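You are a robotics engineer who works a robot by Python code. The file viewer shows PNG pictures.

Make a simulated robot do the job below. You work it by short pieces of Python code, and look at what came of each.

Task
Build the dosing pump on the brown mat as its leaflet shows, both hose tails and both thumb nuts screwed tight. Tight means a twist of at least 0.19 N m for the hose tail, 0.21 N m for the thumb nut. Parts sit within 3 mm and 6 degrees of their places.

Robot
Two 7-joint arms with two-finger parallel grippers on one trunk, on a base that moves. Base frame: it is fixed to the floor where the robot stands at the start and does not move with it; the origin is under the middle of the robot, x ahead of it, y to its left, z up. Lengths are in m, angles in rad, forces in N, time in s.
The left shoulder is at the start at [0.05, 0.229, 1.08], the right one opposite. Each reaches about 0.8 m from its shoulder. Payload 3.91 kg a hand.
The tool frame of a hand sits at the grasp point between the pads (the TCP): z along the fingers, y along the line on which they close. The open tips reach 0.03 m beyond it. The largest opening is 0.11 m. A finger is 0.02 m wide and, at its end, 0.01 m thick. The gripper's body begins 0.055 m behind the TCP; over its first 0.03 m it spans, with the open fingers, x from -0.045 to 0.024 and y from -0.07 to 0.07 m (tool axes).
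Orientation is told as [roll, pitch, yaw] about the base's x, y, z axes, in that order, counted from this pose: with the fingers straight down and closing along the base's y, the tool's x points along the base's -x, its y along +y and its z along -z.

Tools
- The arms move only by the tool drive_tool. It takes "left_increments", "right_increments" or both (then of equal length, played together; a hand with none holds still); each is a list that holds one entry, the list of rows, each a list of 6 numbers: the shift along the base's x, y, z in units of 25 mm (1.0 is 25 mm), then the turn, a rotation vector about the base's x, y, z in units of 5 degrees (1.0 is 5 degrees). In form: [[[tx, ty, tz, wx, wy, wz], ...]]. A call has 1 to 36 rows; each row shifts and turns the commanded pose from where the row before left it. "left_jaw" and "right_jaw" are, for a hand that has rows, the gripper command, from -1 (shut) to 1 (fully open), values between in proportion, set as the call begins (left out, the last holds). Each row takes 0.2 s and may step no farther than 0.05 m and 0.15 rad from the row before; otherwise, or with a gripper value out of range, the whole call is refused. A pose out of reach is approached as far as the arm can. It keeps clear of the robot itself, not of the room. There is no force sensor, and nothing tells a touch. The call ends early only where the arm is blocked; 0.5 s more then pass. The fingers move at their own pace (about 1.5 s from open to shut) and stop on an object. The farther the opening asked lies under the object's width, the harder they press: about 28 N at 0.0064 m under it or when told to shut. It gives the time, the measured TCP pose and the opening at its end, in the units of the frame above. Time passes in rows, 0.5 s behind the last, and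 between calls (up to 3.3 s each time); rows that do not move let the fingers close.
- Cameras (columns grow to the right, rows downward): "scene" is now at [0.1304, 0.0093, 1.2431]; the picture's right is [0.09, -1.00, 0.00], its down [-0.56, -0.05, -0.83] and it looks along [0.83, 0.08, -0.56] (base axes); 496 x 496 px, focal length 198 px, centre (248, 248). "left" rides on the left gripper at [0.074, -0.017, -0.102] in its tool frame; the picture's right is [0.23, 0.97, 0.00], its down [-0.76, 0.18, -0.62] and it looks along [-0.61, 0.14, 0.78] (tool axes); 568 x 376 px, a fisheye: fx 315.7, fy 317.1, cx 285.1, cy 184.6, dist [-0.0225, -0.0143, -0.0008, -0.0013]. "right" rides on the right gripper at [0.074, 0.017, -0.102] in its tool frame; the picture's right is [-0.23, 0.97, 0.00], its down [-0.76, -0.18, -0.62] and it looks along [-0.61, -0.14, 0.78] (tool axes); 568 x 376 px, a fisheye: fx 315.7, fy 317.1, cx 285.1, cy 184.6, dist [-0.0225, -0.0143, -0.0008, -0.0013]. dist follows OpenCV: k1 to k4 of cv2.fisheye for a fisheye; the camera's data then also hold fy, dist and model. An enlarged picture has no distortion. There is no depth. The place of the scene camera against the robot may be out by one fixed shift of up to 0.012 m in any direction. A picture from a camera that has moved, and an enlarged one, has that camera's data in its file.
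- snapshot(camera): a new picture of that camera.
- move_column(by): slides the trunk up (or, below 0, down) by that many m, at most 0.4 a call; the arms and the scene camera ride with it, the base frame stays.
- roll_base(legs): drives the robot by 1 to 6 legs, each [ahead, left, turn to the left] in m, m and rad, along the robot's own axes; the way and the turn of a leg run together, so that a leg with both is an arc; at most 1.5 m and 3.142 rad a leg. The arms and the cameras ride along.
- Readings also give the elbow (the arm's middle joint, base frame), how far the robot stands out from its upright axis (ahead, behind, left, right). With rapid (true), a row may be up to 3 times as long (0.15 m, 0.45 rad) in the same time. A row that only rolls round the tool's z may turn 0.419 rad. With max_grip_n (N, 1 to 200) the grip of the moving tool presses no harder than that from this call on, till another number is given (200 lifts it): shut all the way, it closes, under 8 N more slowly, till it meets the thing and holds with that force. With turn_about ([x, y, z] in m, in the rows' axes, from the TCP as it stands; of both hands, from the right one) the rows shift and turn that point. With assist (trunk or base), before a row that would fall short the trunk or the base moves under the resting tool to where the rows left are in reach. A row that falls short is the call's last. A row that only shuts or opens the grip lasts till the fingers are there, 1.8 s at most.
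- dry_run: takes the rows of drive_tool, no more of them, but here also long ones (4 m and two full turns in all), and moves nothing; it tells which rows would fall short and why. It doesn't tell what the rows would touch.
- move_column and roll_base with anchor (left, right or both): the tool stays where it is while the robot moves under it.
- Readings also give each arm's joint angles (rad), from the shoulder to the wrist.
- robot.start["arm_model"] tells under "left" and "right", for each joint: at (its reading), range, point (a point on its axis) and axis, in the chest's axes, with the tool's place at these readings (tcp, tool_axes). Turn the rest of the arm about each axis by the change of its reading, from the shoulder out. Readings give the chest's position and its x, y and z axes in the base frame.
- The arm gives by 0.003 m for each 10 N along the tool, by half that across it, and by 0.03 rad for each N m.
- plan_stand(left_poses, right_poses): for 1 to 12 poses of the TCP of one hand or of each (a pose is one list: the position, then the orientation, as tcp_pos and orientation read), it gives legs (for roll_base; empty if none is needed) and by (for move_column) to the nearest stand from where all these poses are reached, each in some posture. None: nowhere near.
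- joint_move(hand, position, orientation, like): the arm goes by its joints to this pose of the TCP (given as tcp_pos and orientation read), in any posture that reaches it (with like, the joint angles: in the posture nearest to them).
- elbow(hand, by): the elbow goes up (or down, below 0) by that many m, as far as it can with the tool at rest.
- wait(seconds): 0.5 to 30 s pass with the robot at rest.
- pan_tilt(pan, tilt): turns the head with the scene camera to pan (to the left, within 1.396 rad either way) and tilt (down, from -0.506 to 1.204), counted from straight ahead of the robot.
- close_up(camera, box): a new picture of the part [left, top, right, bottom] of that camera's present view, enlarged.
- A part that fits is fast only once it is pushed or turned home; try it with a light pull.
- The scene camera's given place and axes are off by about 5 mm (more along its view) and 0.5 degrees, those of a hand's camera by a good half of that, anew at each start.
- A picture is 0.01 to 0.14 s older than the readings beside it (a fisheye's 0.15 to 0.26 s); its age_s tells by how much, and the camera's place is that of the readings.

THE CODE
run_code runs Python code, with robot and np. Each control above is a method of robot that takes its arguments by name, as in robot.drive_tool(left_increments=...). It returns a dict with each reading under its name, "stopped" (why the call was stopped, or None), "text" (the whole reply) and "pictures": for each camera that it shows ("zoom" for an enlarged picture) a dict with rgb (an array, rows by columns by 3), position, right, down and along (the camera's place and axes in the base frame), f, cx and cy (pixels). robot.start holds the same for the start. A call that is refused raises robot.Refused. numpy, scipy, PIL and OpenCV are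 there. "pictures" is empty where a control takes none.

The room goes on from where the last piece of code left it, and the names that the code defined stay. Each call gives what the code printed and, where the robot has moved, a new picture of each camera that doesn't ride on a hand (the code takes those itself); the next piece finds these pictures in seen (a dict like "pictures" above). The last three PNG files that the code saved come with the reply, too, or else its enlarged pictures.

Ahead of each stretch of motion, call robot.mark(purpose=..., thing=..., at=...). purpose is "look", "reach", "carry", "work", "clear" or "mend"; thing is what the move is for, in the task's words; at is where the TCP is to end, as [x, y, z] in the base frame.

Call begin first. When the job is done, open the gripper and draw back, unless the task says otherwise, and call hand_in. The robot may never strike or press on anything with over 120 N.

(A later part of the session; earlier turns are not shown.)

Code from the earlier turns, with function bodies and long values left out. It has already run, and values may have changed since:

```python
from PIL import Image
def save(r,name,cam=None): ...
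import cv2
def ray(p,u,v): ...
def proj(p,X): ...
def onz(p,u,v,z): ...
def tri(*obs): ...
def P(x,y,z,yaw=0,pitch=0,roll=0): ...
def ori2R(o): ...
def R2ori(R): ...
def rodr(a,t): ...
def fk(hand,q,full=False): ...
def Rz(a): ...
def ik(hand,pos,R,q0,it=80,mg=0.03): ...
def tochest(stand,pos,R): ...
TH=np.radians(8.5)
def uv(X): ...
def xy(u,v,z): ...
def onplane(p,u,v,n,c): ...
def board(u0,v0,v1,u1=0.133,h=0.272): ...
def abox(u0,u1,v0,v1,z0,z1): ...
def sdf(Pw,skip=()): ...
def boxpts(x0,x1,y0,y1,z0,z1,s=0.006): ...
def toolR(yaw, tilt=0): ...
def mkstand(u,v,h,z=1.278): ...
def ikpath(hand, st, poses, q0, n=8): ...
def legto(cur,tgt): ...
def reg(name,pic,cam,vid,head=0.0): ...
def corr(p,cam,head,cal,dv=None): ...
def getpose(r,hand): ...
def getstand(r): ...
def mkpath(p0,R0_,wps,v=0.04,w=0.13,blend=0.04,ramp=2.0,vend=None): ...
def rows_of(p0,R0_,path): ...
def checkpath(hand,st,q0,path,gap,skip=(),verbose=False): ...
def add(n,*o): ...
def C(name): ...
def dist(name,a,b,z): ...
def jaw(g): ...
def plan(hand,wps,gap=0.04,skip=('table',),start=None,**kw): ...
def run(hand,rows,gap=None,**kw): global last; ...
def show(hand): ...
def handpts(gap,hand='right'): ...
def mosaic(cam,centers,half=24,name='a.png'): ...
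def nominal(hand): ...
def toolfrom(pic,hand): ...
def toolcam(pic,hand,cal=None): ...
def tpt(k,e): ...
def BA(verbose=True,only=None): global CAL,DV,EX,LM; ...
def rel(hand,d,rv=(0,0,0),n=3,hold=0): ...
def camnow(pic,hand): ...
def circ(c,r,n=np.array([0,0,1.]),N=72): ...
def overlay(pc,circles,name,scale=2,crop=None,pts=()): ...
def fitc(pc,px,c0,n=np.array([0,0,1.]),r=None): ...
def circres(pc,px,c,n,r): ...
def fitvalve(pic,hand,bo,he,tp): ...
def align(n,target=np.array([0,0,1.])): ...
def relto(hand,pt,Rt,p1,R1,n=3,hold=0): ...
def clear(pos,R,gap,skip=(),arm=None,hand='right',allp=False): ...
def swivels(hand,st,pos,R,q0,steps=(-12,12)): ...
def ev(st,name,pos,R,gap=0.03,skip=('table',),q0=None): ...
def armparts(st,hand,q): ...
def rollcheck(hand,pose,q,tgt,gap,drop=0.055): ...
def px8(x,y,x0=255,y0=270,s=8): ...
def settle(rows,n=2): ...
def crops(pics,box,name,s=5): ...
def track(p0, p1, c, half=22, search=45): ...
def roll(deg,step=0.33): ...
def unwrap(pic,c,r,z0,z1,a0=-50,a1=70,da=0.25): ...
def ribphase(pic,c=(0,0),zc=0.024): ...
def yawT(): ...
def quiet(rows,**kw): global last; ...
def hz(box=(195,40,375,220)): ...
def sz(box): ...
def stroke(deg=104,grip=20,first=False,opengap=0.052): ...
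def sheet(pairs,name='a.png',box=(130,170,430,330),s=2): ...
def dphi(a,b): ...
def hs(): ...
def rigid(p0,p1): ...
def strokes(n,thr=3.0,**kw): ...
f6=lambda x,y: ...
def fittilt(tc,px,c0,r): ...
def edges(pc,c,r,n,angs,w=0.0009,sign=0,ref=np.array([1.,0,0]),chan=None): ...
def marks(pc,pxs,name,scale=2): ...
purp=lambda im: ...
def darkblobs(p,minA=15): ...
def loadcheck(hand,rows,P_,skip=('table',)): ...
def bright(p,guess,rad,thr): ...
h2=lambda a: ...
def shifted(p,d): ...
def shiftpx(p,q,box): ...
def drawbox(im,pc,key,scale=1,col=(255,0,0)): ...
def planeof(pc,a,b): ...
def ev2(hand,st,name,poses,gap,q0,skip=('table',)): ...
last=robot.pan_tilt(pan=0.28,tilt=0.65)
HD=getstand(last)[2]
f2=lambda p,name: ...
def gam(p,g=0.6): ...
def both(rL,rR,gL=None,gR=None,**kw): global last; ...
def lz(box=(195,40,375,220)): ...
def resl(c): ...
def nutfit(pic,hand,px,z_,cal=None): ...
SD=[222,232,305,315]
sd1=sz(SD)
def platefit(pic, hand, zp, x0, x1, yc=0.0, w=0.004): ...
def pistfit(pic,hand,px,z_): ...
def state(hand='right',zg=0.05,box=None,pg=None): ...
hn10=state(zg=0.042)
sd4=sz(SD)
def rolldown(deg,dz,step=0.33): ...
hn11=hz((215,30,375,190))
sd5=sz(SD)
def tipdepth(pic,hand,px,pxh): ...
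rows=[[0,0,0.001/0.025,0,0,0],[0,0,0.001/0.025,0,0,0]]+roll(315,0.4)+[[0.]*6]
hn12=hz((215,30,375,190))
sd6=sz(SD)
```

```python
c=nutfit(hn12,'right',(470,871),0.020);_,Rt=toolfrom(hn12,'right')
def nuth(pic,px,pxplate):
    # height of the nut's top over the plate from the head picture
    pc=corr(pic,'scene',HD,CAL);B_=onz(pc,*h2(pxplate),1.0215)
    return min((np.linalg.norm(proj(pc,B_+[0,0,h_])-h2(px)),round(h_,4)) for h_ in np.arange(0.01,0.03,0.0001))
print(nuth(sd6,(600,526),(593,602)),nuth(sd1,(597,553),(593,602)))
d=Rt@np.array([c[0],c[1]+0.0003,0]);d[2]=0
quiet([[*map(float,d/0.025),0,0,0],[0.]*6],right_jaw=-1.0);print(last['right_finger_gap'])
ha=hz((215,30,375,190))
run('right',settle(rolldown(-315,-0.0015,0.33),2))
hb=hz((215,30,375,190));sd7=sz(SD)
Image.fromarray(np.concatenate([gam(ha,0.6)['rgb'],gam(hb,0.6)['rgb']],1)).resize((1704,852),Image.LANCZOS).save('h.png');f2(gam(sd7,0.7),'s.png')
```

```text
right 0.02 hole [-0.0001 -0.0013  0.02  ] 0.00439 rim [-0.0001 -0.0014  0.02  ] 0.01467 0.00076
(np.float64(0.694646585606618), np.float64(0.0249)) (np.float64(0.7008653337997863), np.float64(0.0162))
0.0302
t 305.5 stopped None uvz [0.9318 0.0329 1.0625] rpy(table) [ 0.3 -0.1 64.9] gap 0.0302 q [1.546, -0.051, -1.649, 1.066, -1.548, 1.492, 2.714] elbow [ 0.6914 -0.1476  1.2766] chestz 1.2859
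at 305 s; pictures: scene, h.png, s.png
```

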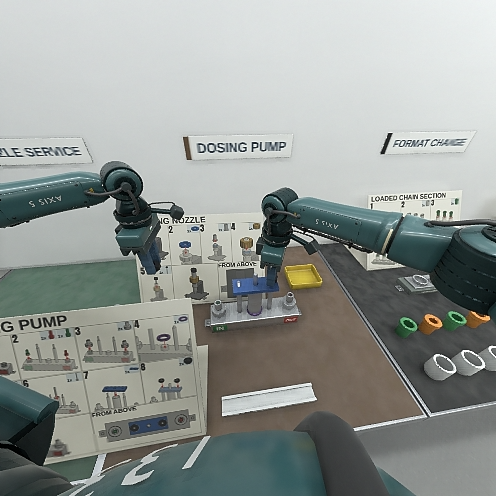

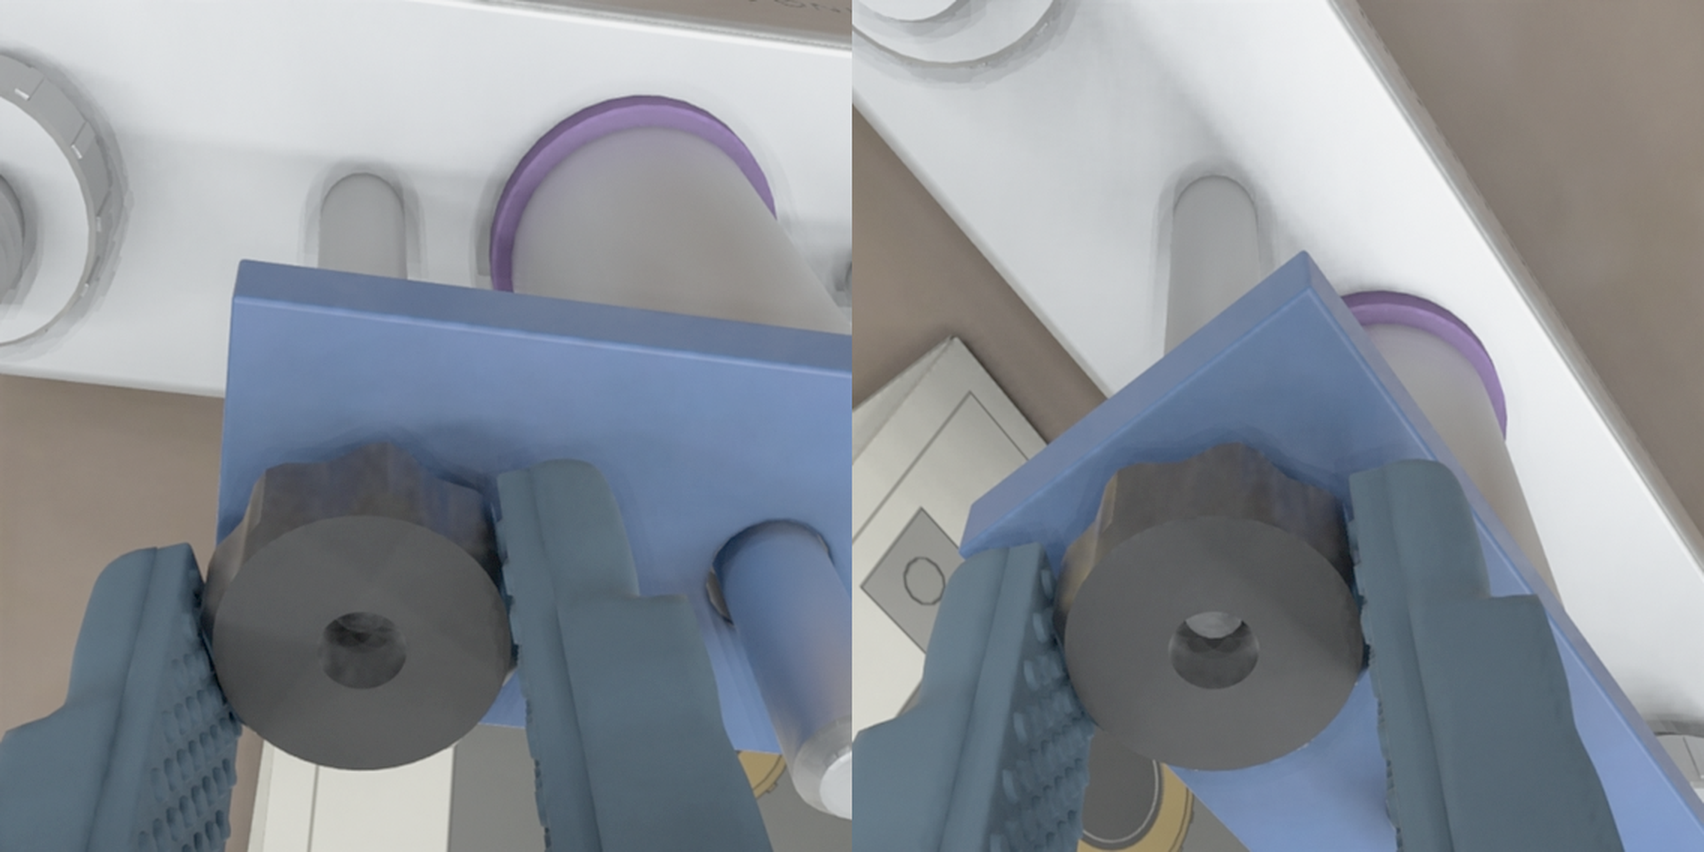

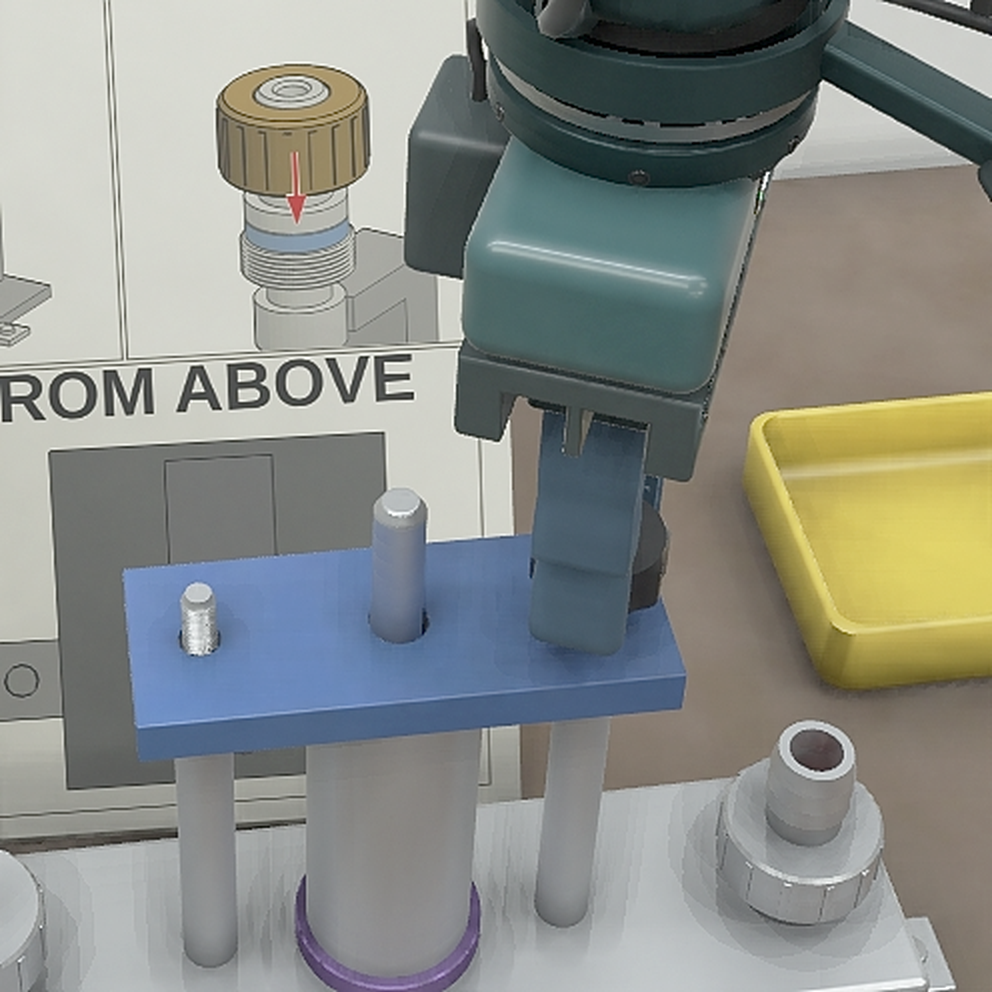

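```python
BX={'right':(215,30,375,190),'left':(193,30,353,190)}
def hp(hand,box=None): return robot.close_up(camera=hand,box=list(box or BX[hand]))['pictures']['zoom']
def drv(hand,rows,gap=None,**kw):
    global last
    a={hand+'_increments':[[[float(x) for x in r_] for r_ in rows]]};a.update(kw)
    if gap is not None:a[hand+'_jaw']=jaw(gap)
    last=robot.drive_tool(**a)
    if last['stopped']: print('STOPPED',last['stopped'])
    return last
def yawH(hand): return float(np.degrees(R2ori(Rz(TH).T@getpose(last,hand)[1])[2]))
NB={'right':(262,120,304,162),'left':(264,120,306,162)}
def nstroke(hand,deg=315,dz=-0.0012,up=0.0003):
    drv(hand,[[0,0,up/0.025,0,0,0]]+roll(deg,0.4),gap=0.039)
    if last['stopped']: return
    drv(hand,[[0.]*6],gap=0);g0=last[hand+'_finger_gap'];y0=yawH(hand);a=hp(hand)
    drv(hand,settle(rolldown(-deg,dz,0.33),2));b=hp(hand)
    print('t',last['t'],'yaw %.1f -> %.1f'%(y0,yawH(hand)),'gap',g0,last[hand+'_finger_gap'],'q7',last[hand+'_joint angles'][6],uv(getpose(last,hand)[0]))
    NH.append((a,b));return a,b
NH=[(hn12,hn11),(ha,hb)]
def nsheet(pairs,x0=120,y0=280,w=250,h=250):
    Image.fromarray(np.concatenate([np.concatenate([cv2.resize(gam(p_,0.55)['rgb'][y0:y0+h,x0:x0+w],None,fx=2,fy=2,interpolation=cv2.INTER_CUBIC) for p_ in pr],0) for pr in pairs],1)).save('h.png')
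nstroke('right');nsheet(NH[-3:]);sd8=sz(SD);f2(gam(sd8,0.7),'s.png')
```

```text
t 313.9 yaw 20.1 -> 65.0 gap 0.0293 0.0293 q7 2.712 [0.9312 0.0333 1.0618]
at 314 s; pictures: scene, h.png, s.png
```

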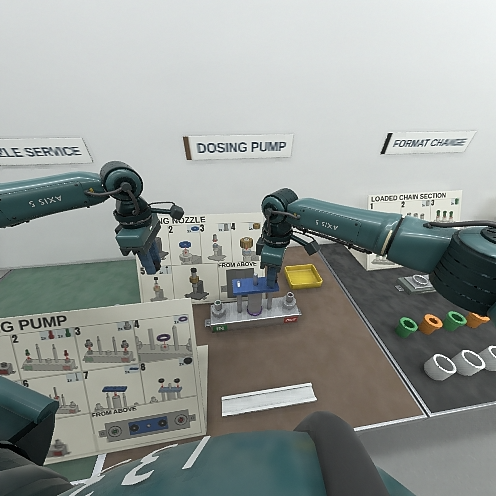

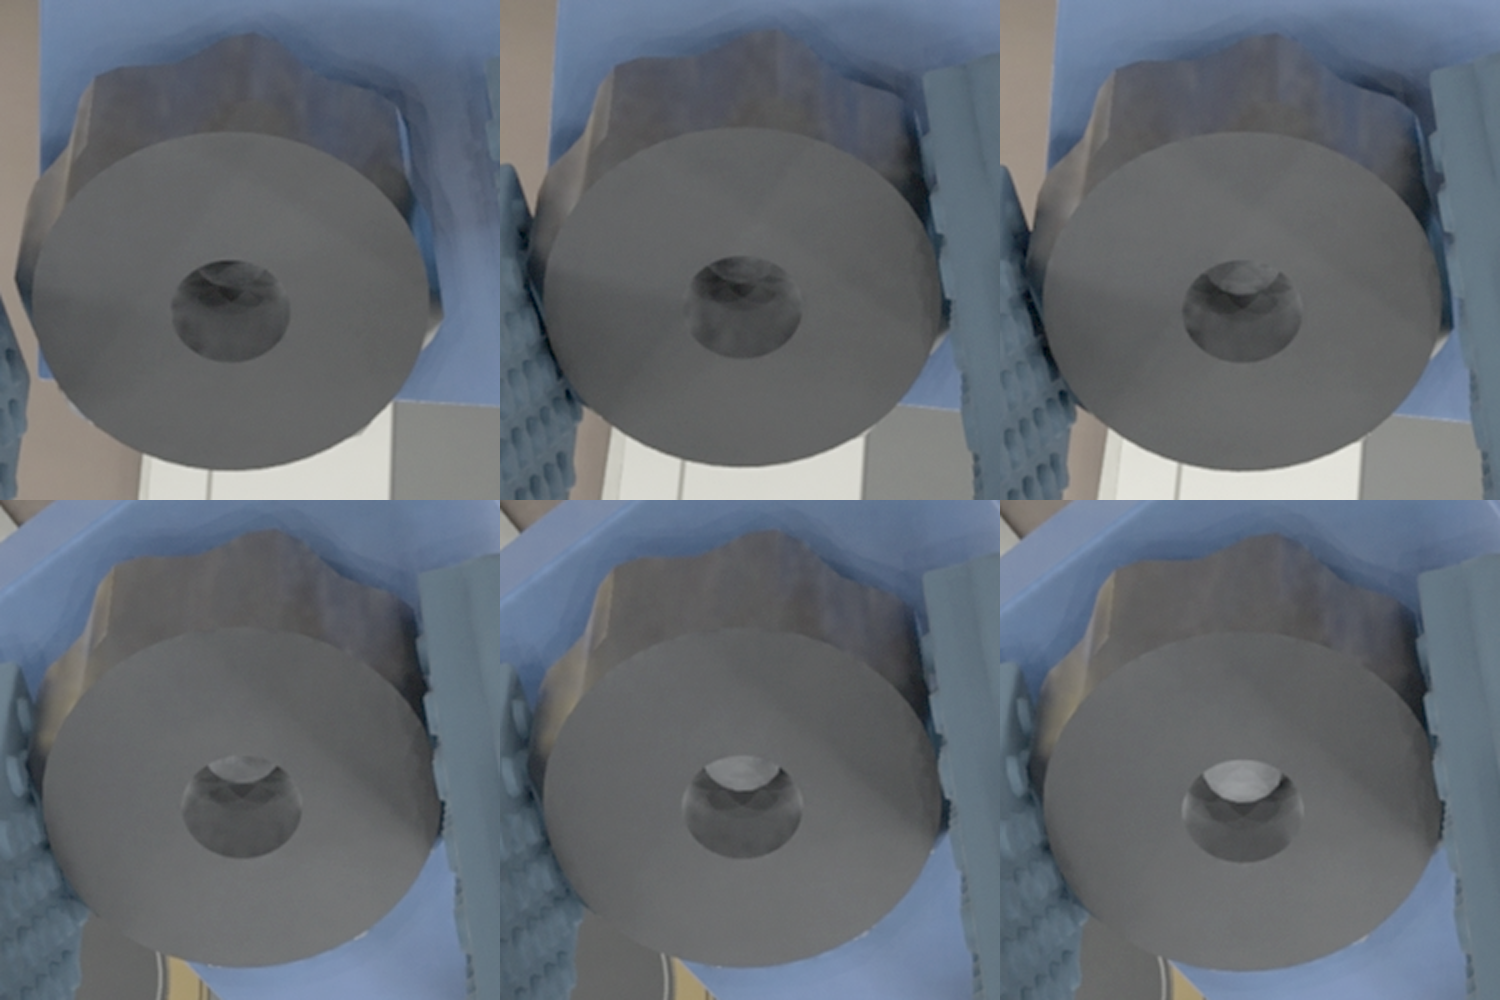

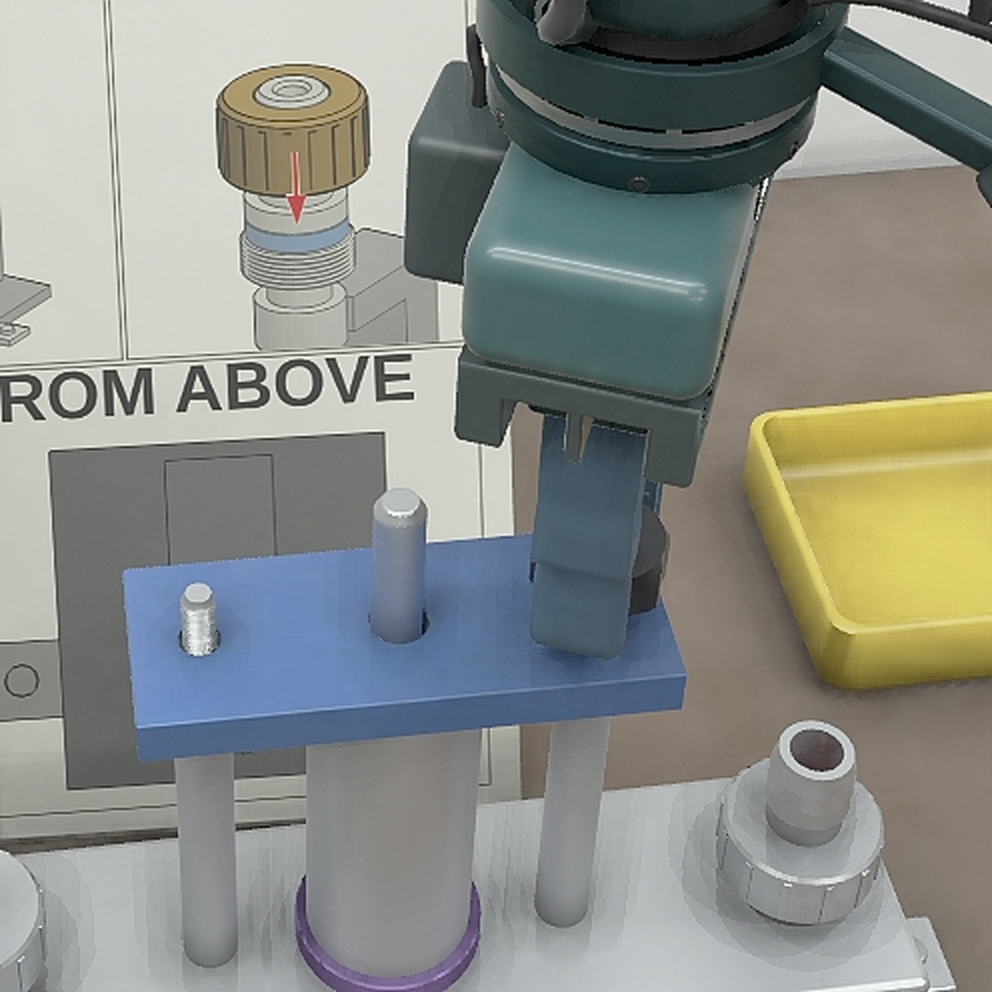

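```python
drv('right',[[0,0,0.0003/0.025,0,0,0]]+roll(315,0.4),gap=0.039)
drv('right',[[0.]*6],gap=0);g0=last['right_finger_gap'];y0=yawH('right');a=hp('right')
drv('right',settle(rolldown(-225,-0.0009,0.33),2));b=hp('right')
print('t',last['t'],'yaw %.2f -> %.2f (want %.2f)'%(y0,yawH('right'),(y0-225+180)%360-180),'gap',g0,last['right_finger_gap'],'q7',last['right_joint angles'][6],uv(getpose(last,'right')[0]))
NH.append((a,b));nsheet(NH[-3:]);sd9=sz(SD);f2(gam(sd9,0.7),'s.png')
```

```text
t 321.4 yaw 20.38 -> 154.96 (want 155.38) gap 0.0302 0.0302 q7 1.148 [0.9303 0.0335 1.0604]
at 321 s; pictures: scene, h.png, s.png
```

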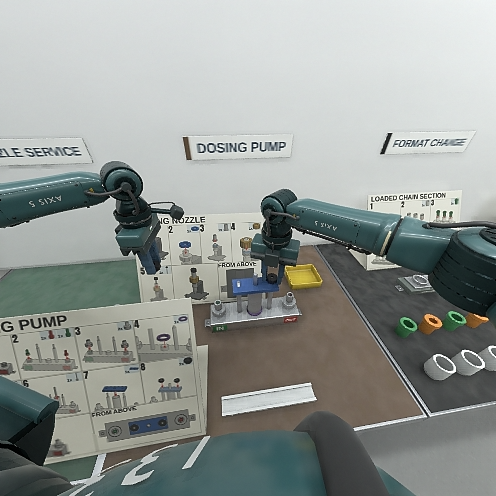

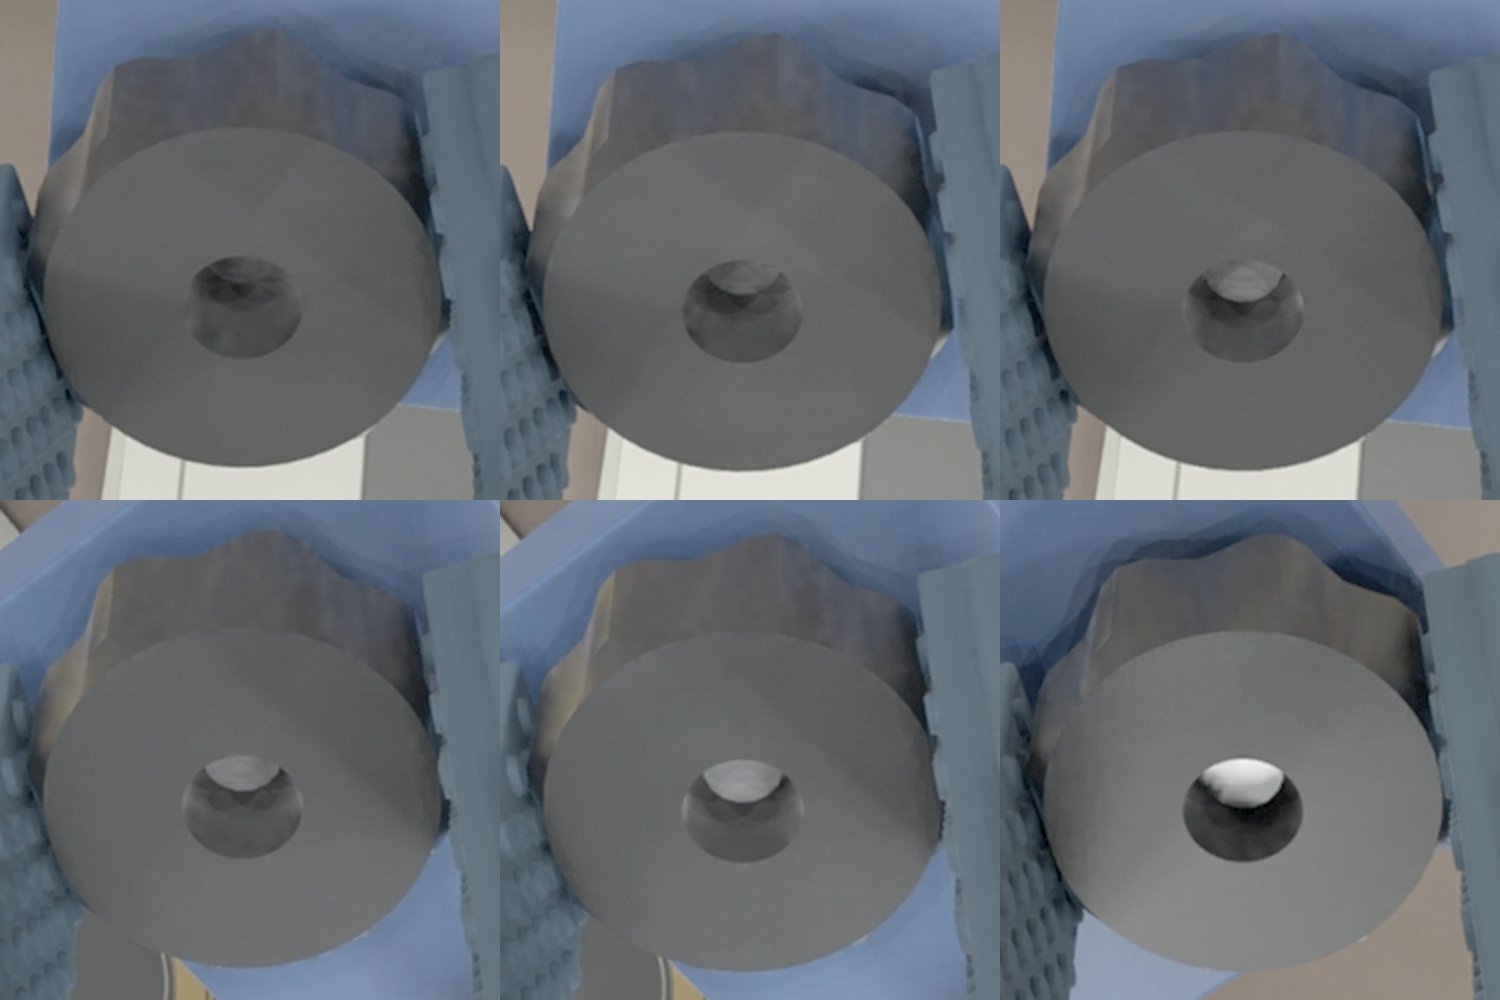

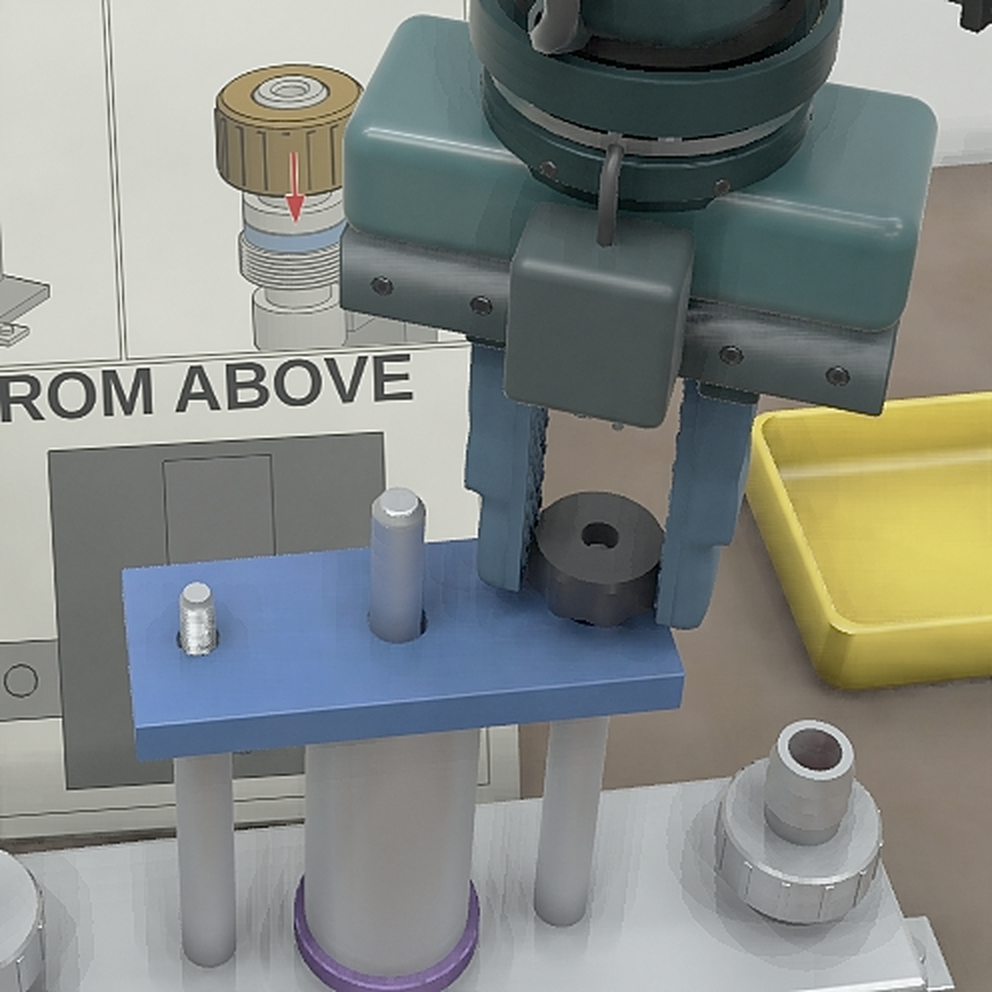

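```python
def more(hand,deg,dz=0.0):
    y0=yawH(hand);drv(hand,settle(rolldown(-deg,dz,0.2),2));b=hp(hand)
    print('t',last['t'],'yaw %.2f -> %.2f (lag %.2f)'%(y0,yawH(hand),(yawH(hand)-y0+deg+180)%360-180),'gap',last[hand+'_finger_gap'],'q7',last[hand+'_joint angles'][6],uv(getpose(last,hand)[0]));return b
b2=more('right',35,-0.0001);NH.append((b,b2));nsheet(NH[-2:]);sd10=sz(SD);f2(gam(sd10,0.7),'s.png')
```

```text
t 322.9 yaw 154.96 -> 120.13 (lag 0.16) gap 0.0302 q7 1.751 [0.9306 0.0337 1.0602]
at 323 s; pictures: scene, h.png, s.png
```

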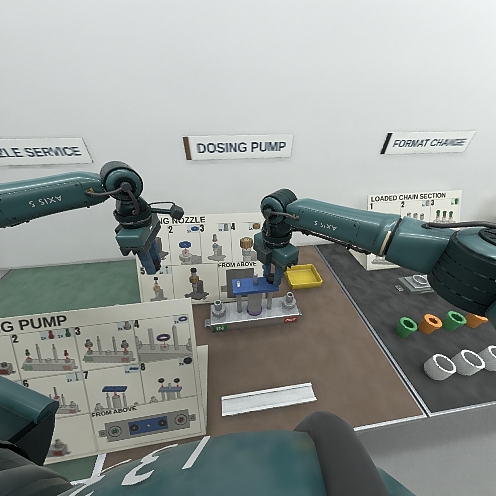

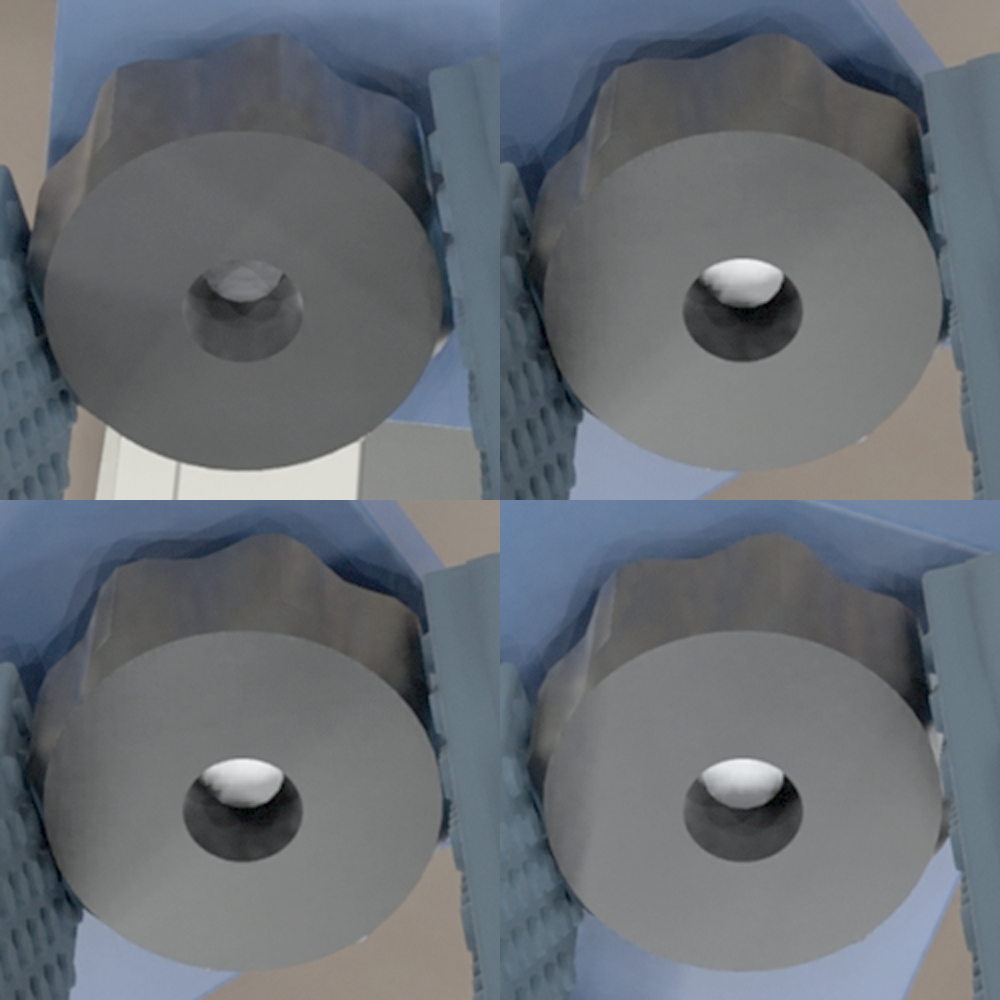

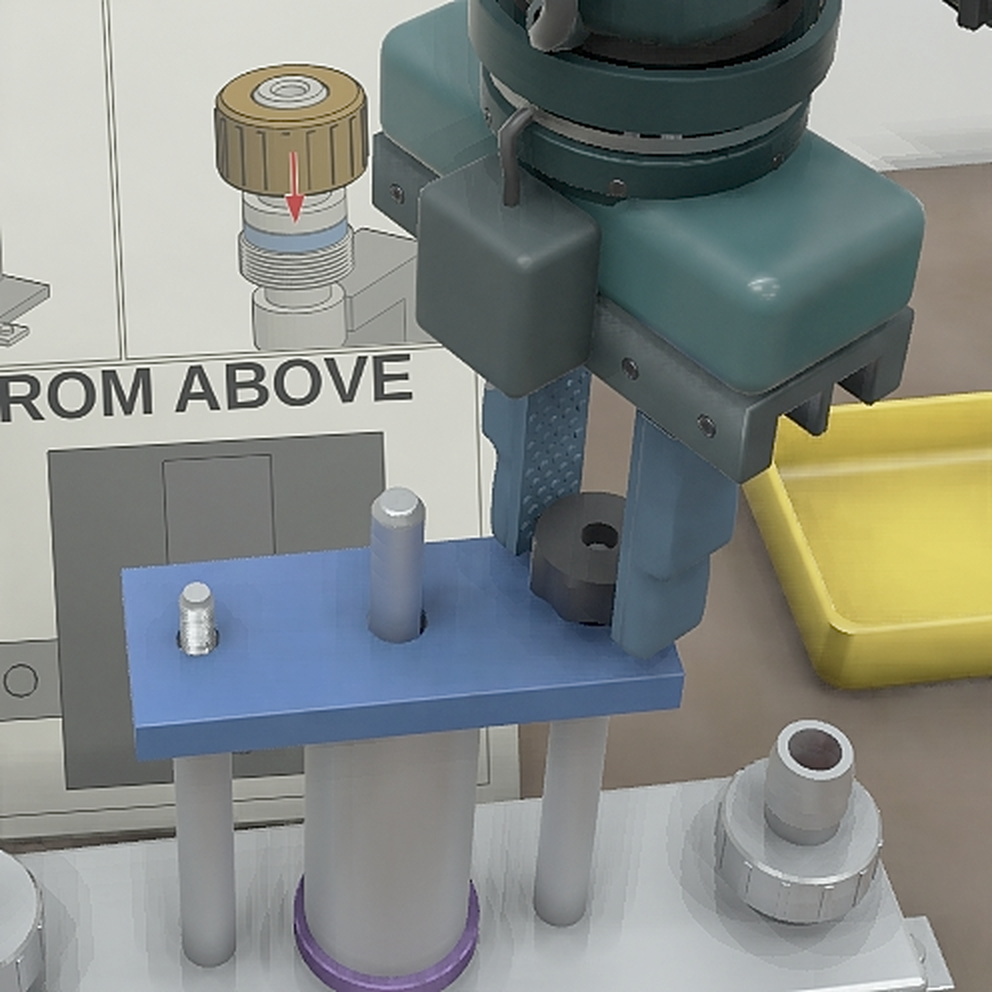

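```python
b3=more('right',55,-0.0002);NH.append((b2,b3));nsheet(NH[-2:]);sd11=sz(SD);f2(gam(sd11,0.7),'s.png')
```

```text
t 324.6 yaw 120.13 -> 64.90 (lag -0.23) gap 0.0302 q7 2.714 [0.9305 0.0346 1.061 ]
at 325 s; pictures: scene, h.png, s.png
```

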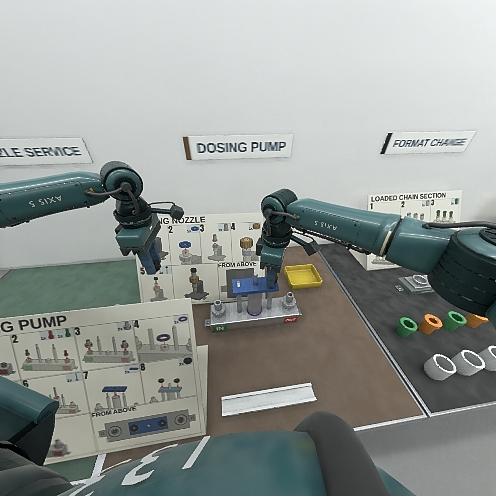

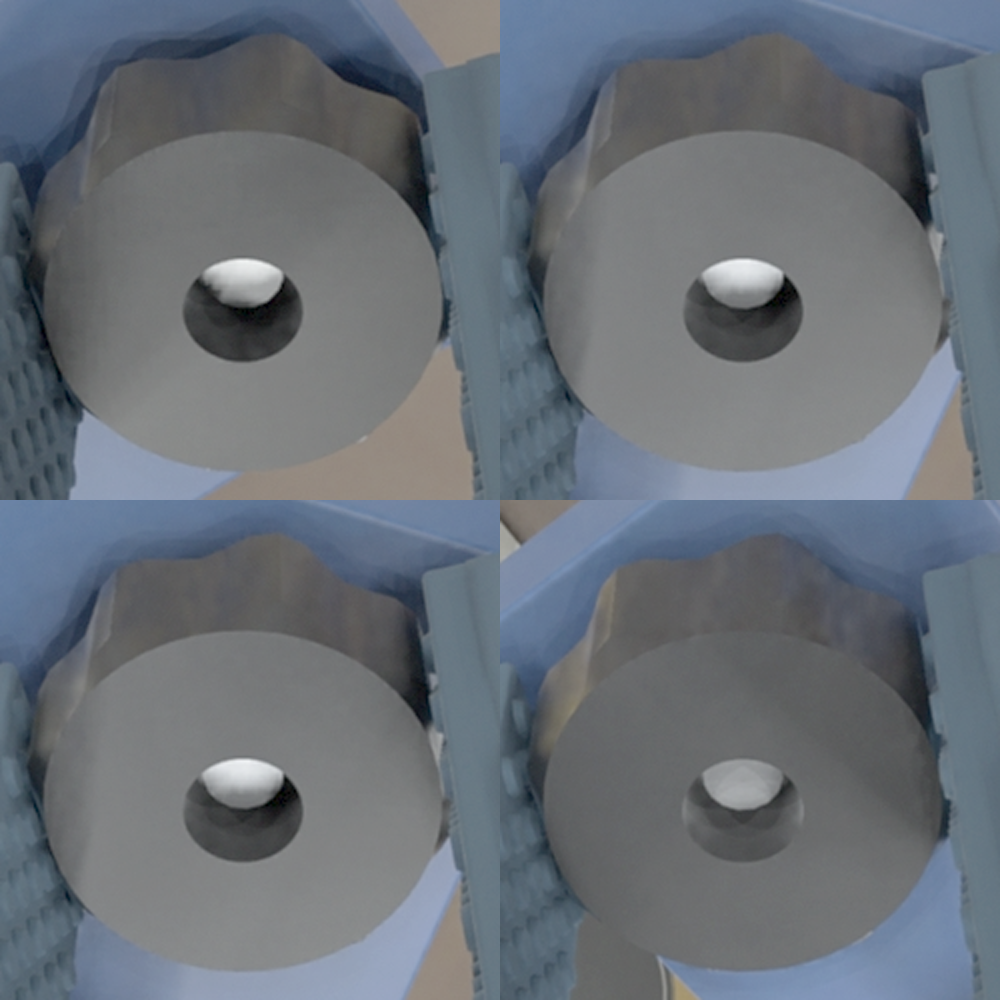

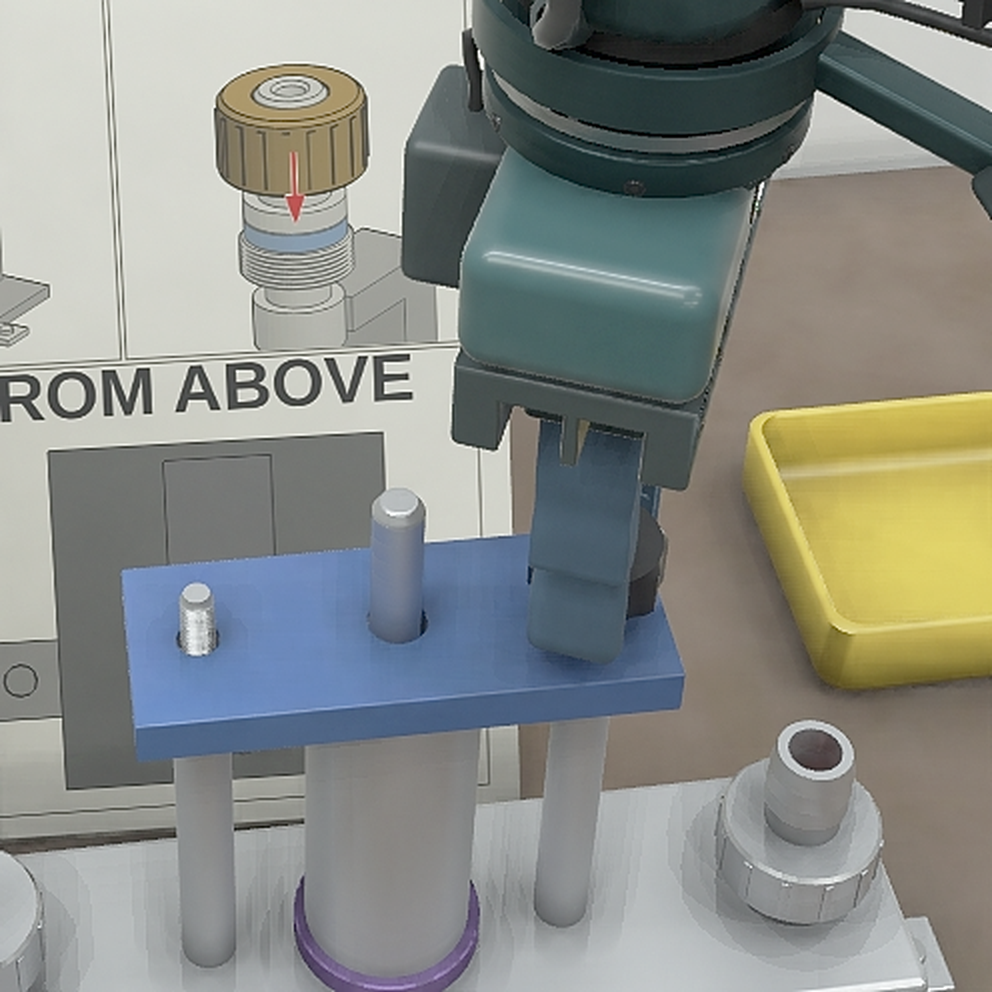

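```python
drv('right',[[0,0,0.001/0.025,0,0,0]]+roll(315,0.4),gap=0.038)
drv('right',[[0.]*6],gap=0);g0=last['right_finger_gap'];y0=yawH('right');a=hp('right')
drv('right',settle(rolldown(-245,-0.0008,0.33),2));b=hp('right')
print('t',last['t'],'yaw %.2f -> %.2f (want %.2f)'%(y0,yawH('right'),(y0-245+180)%360-180),'gap',g0,last['right_finger_gap'],'q7',last['right_joint angles'][6],uv(getpose(last,'right')[0]))
NH.append((a,b));nsheet(NH[-2:]);sd12=sz(SD);f2(gam(sd12,0.7),'s.png')
```

```text
t 332.3 yaw 20.49 -> 134.80 (want 135.49) gap 0.0293 0.0293 q7 1.497 [0.9312 0.0337 1.0618]
at 332 s; pictures: scene, h.png, s.png
```

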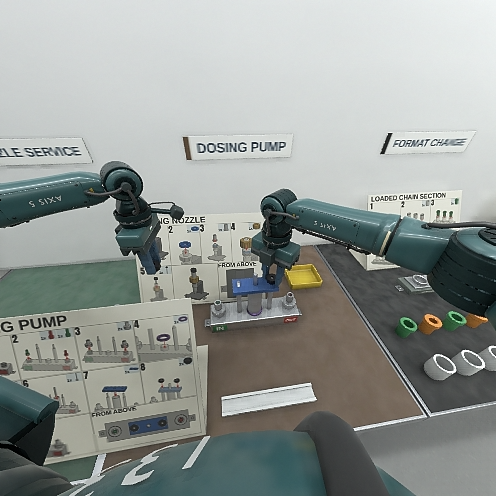

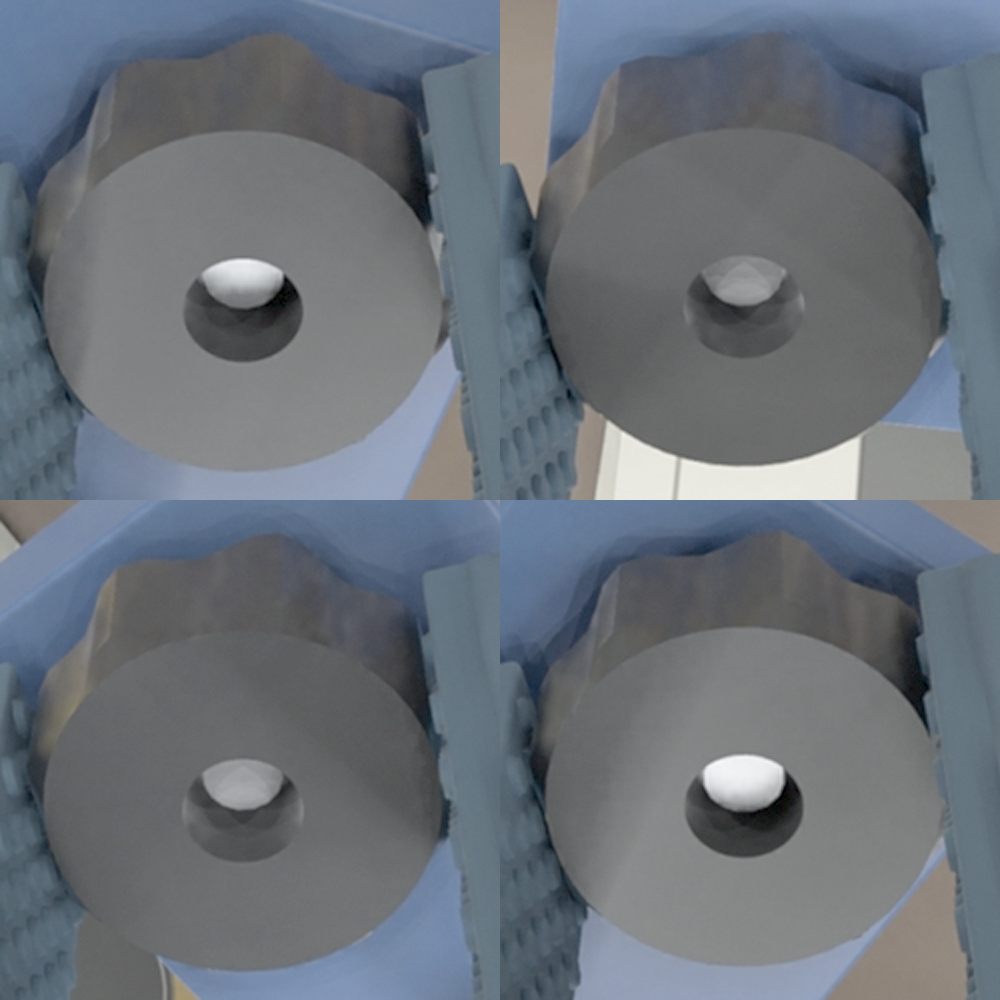

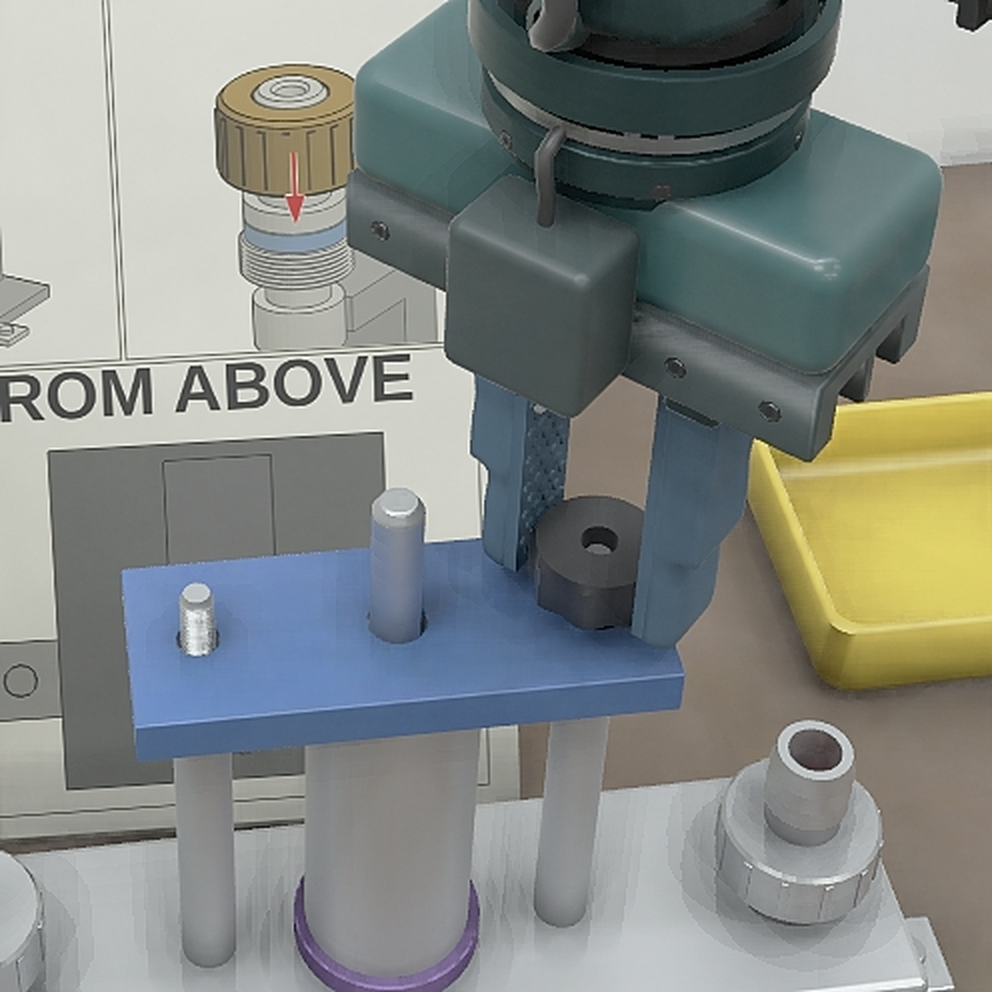

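```python
b2=more('right',70,-0.0002);NH.append((b,b2));nsheet(NH[-2:]);sd13=sz(SD);f2(gam(sd13,0.7),'s.png')
```

```text
t 334.4 yaw 134.80 -> 65.93 (lag 1.13) gap 0.0293 q7 2.695 [0.9317 0.034  1.0616]
at 334 s; pictures: scene, h.png, s.png
```

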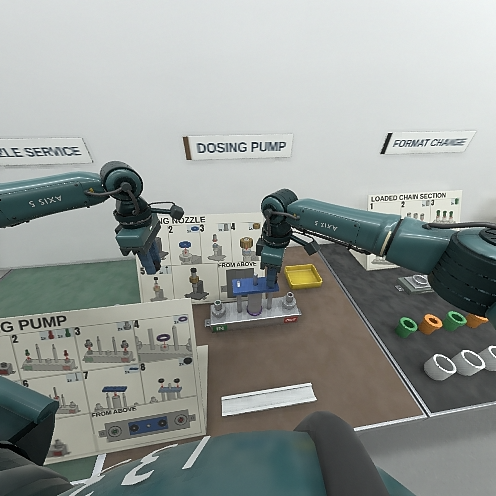

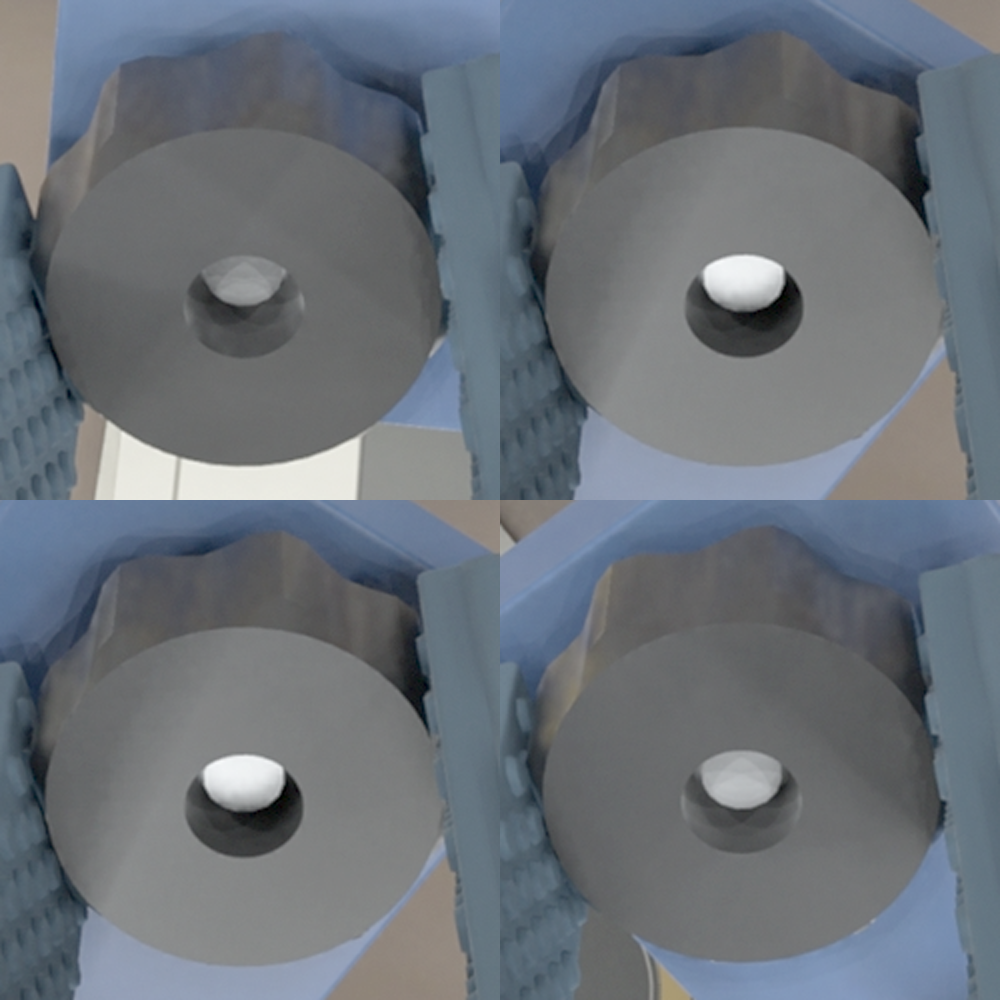

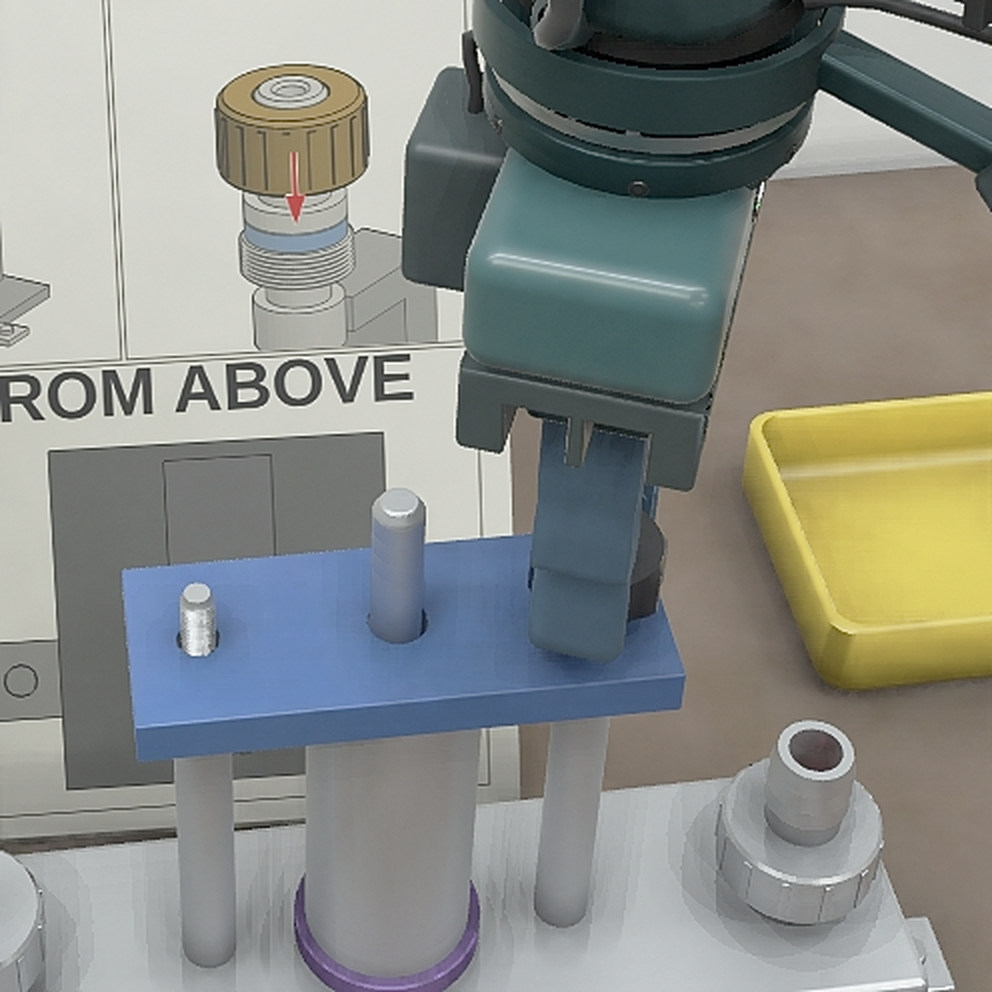

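```python
b3=more('right',12,0);NH.append((b2,b3));nsheet(NH[-2:]);sd14=sz(SD);f2(gam(sd14,0.7),'s.png')
```

```text
t 335.5 yaw 65.93 -> 53.67 (lag -0.26) gap 0.0297 q7 2.913 [0.9314 0.0323 1.0606]
at 336 s; pictures: scene, h.png, s.png
```

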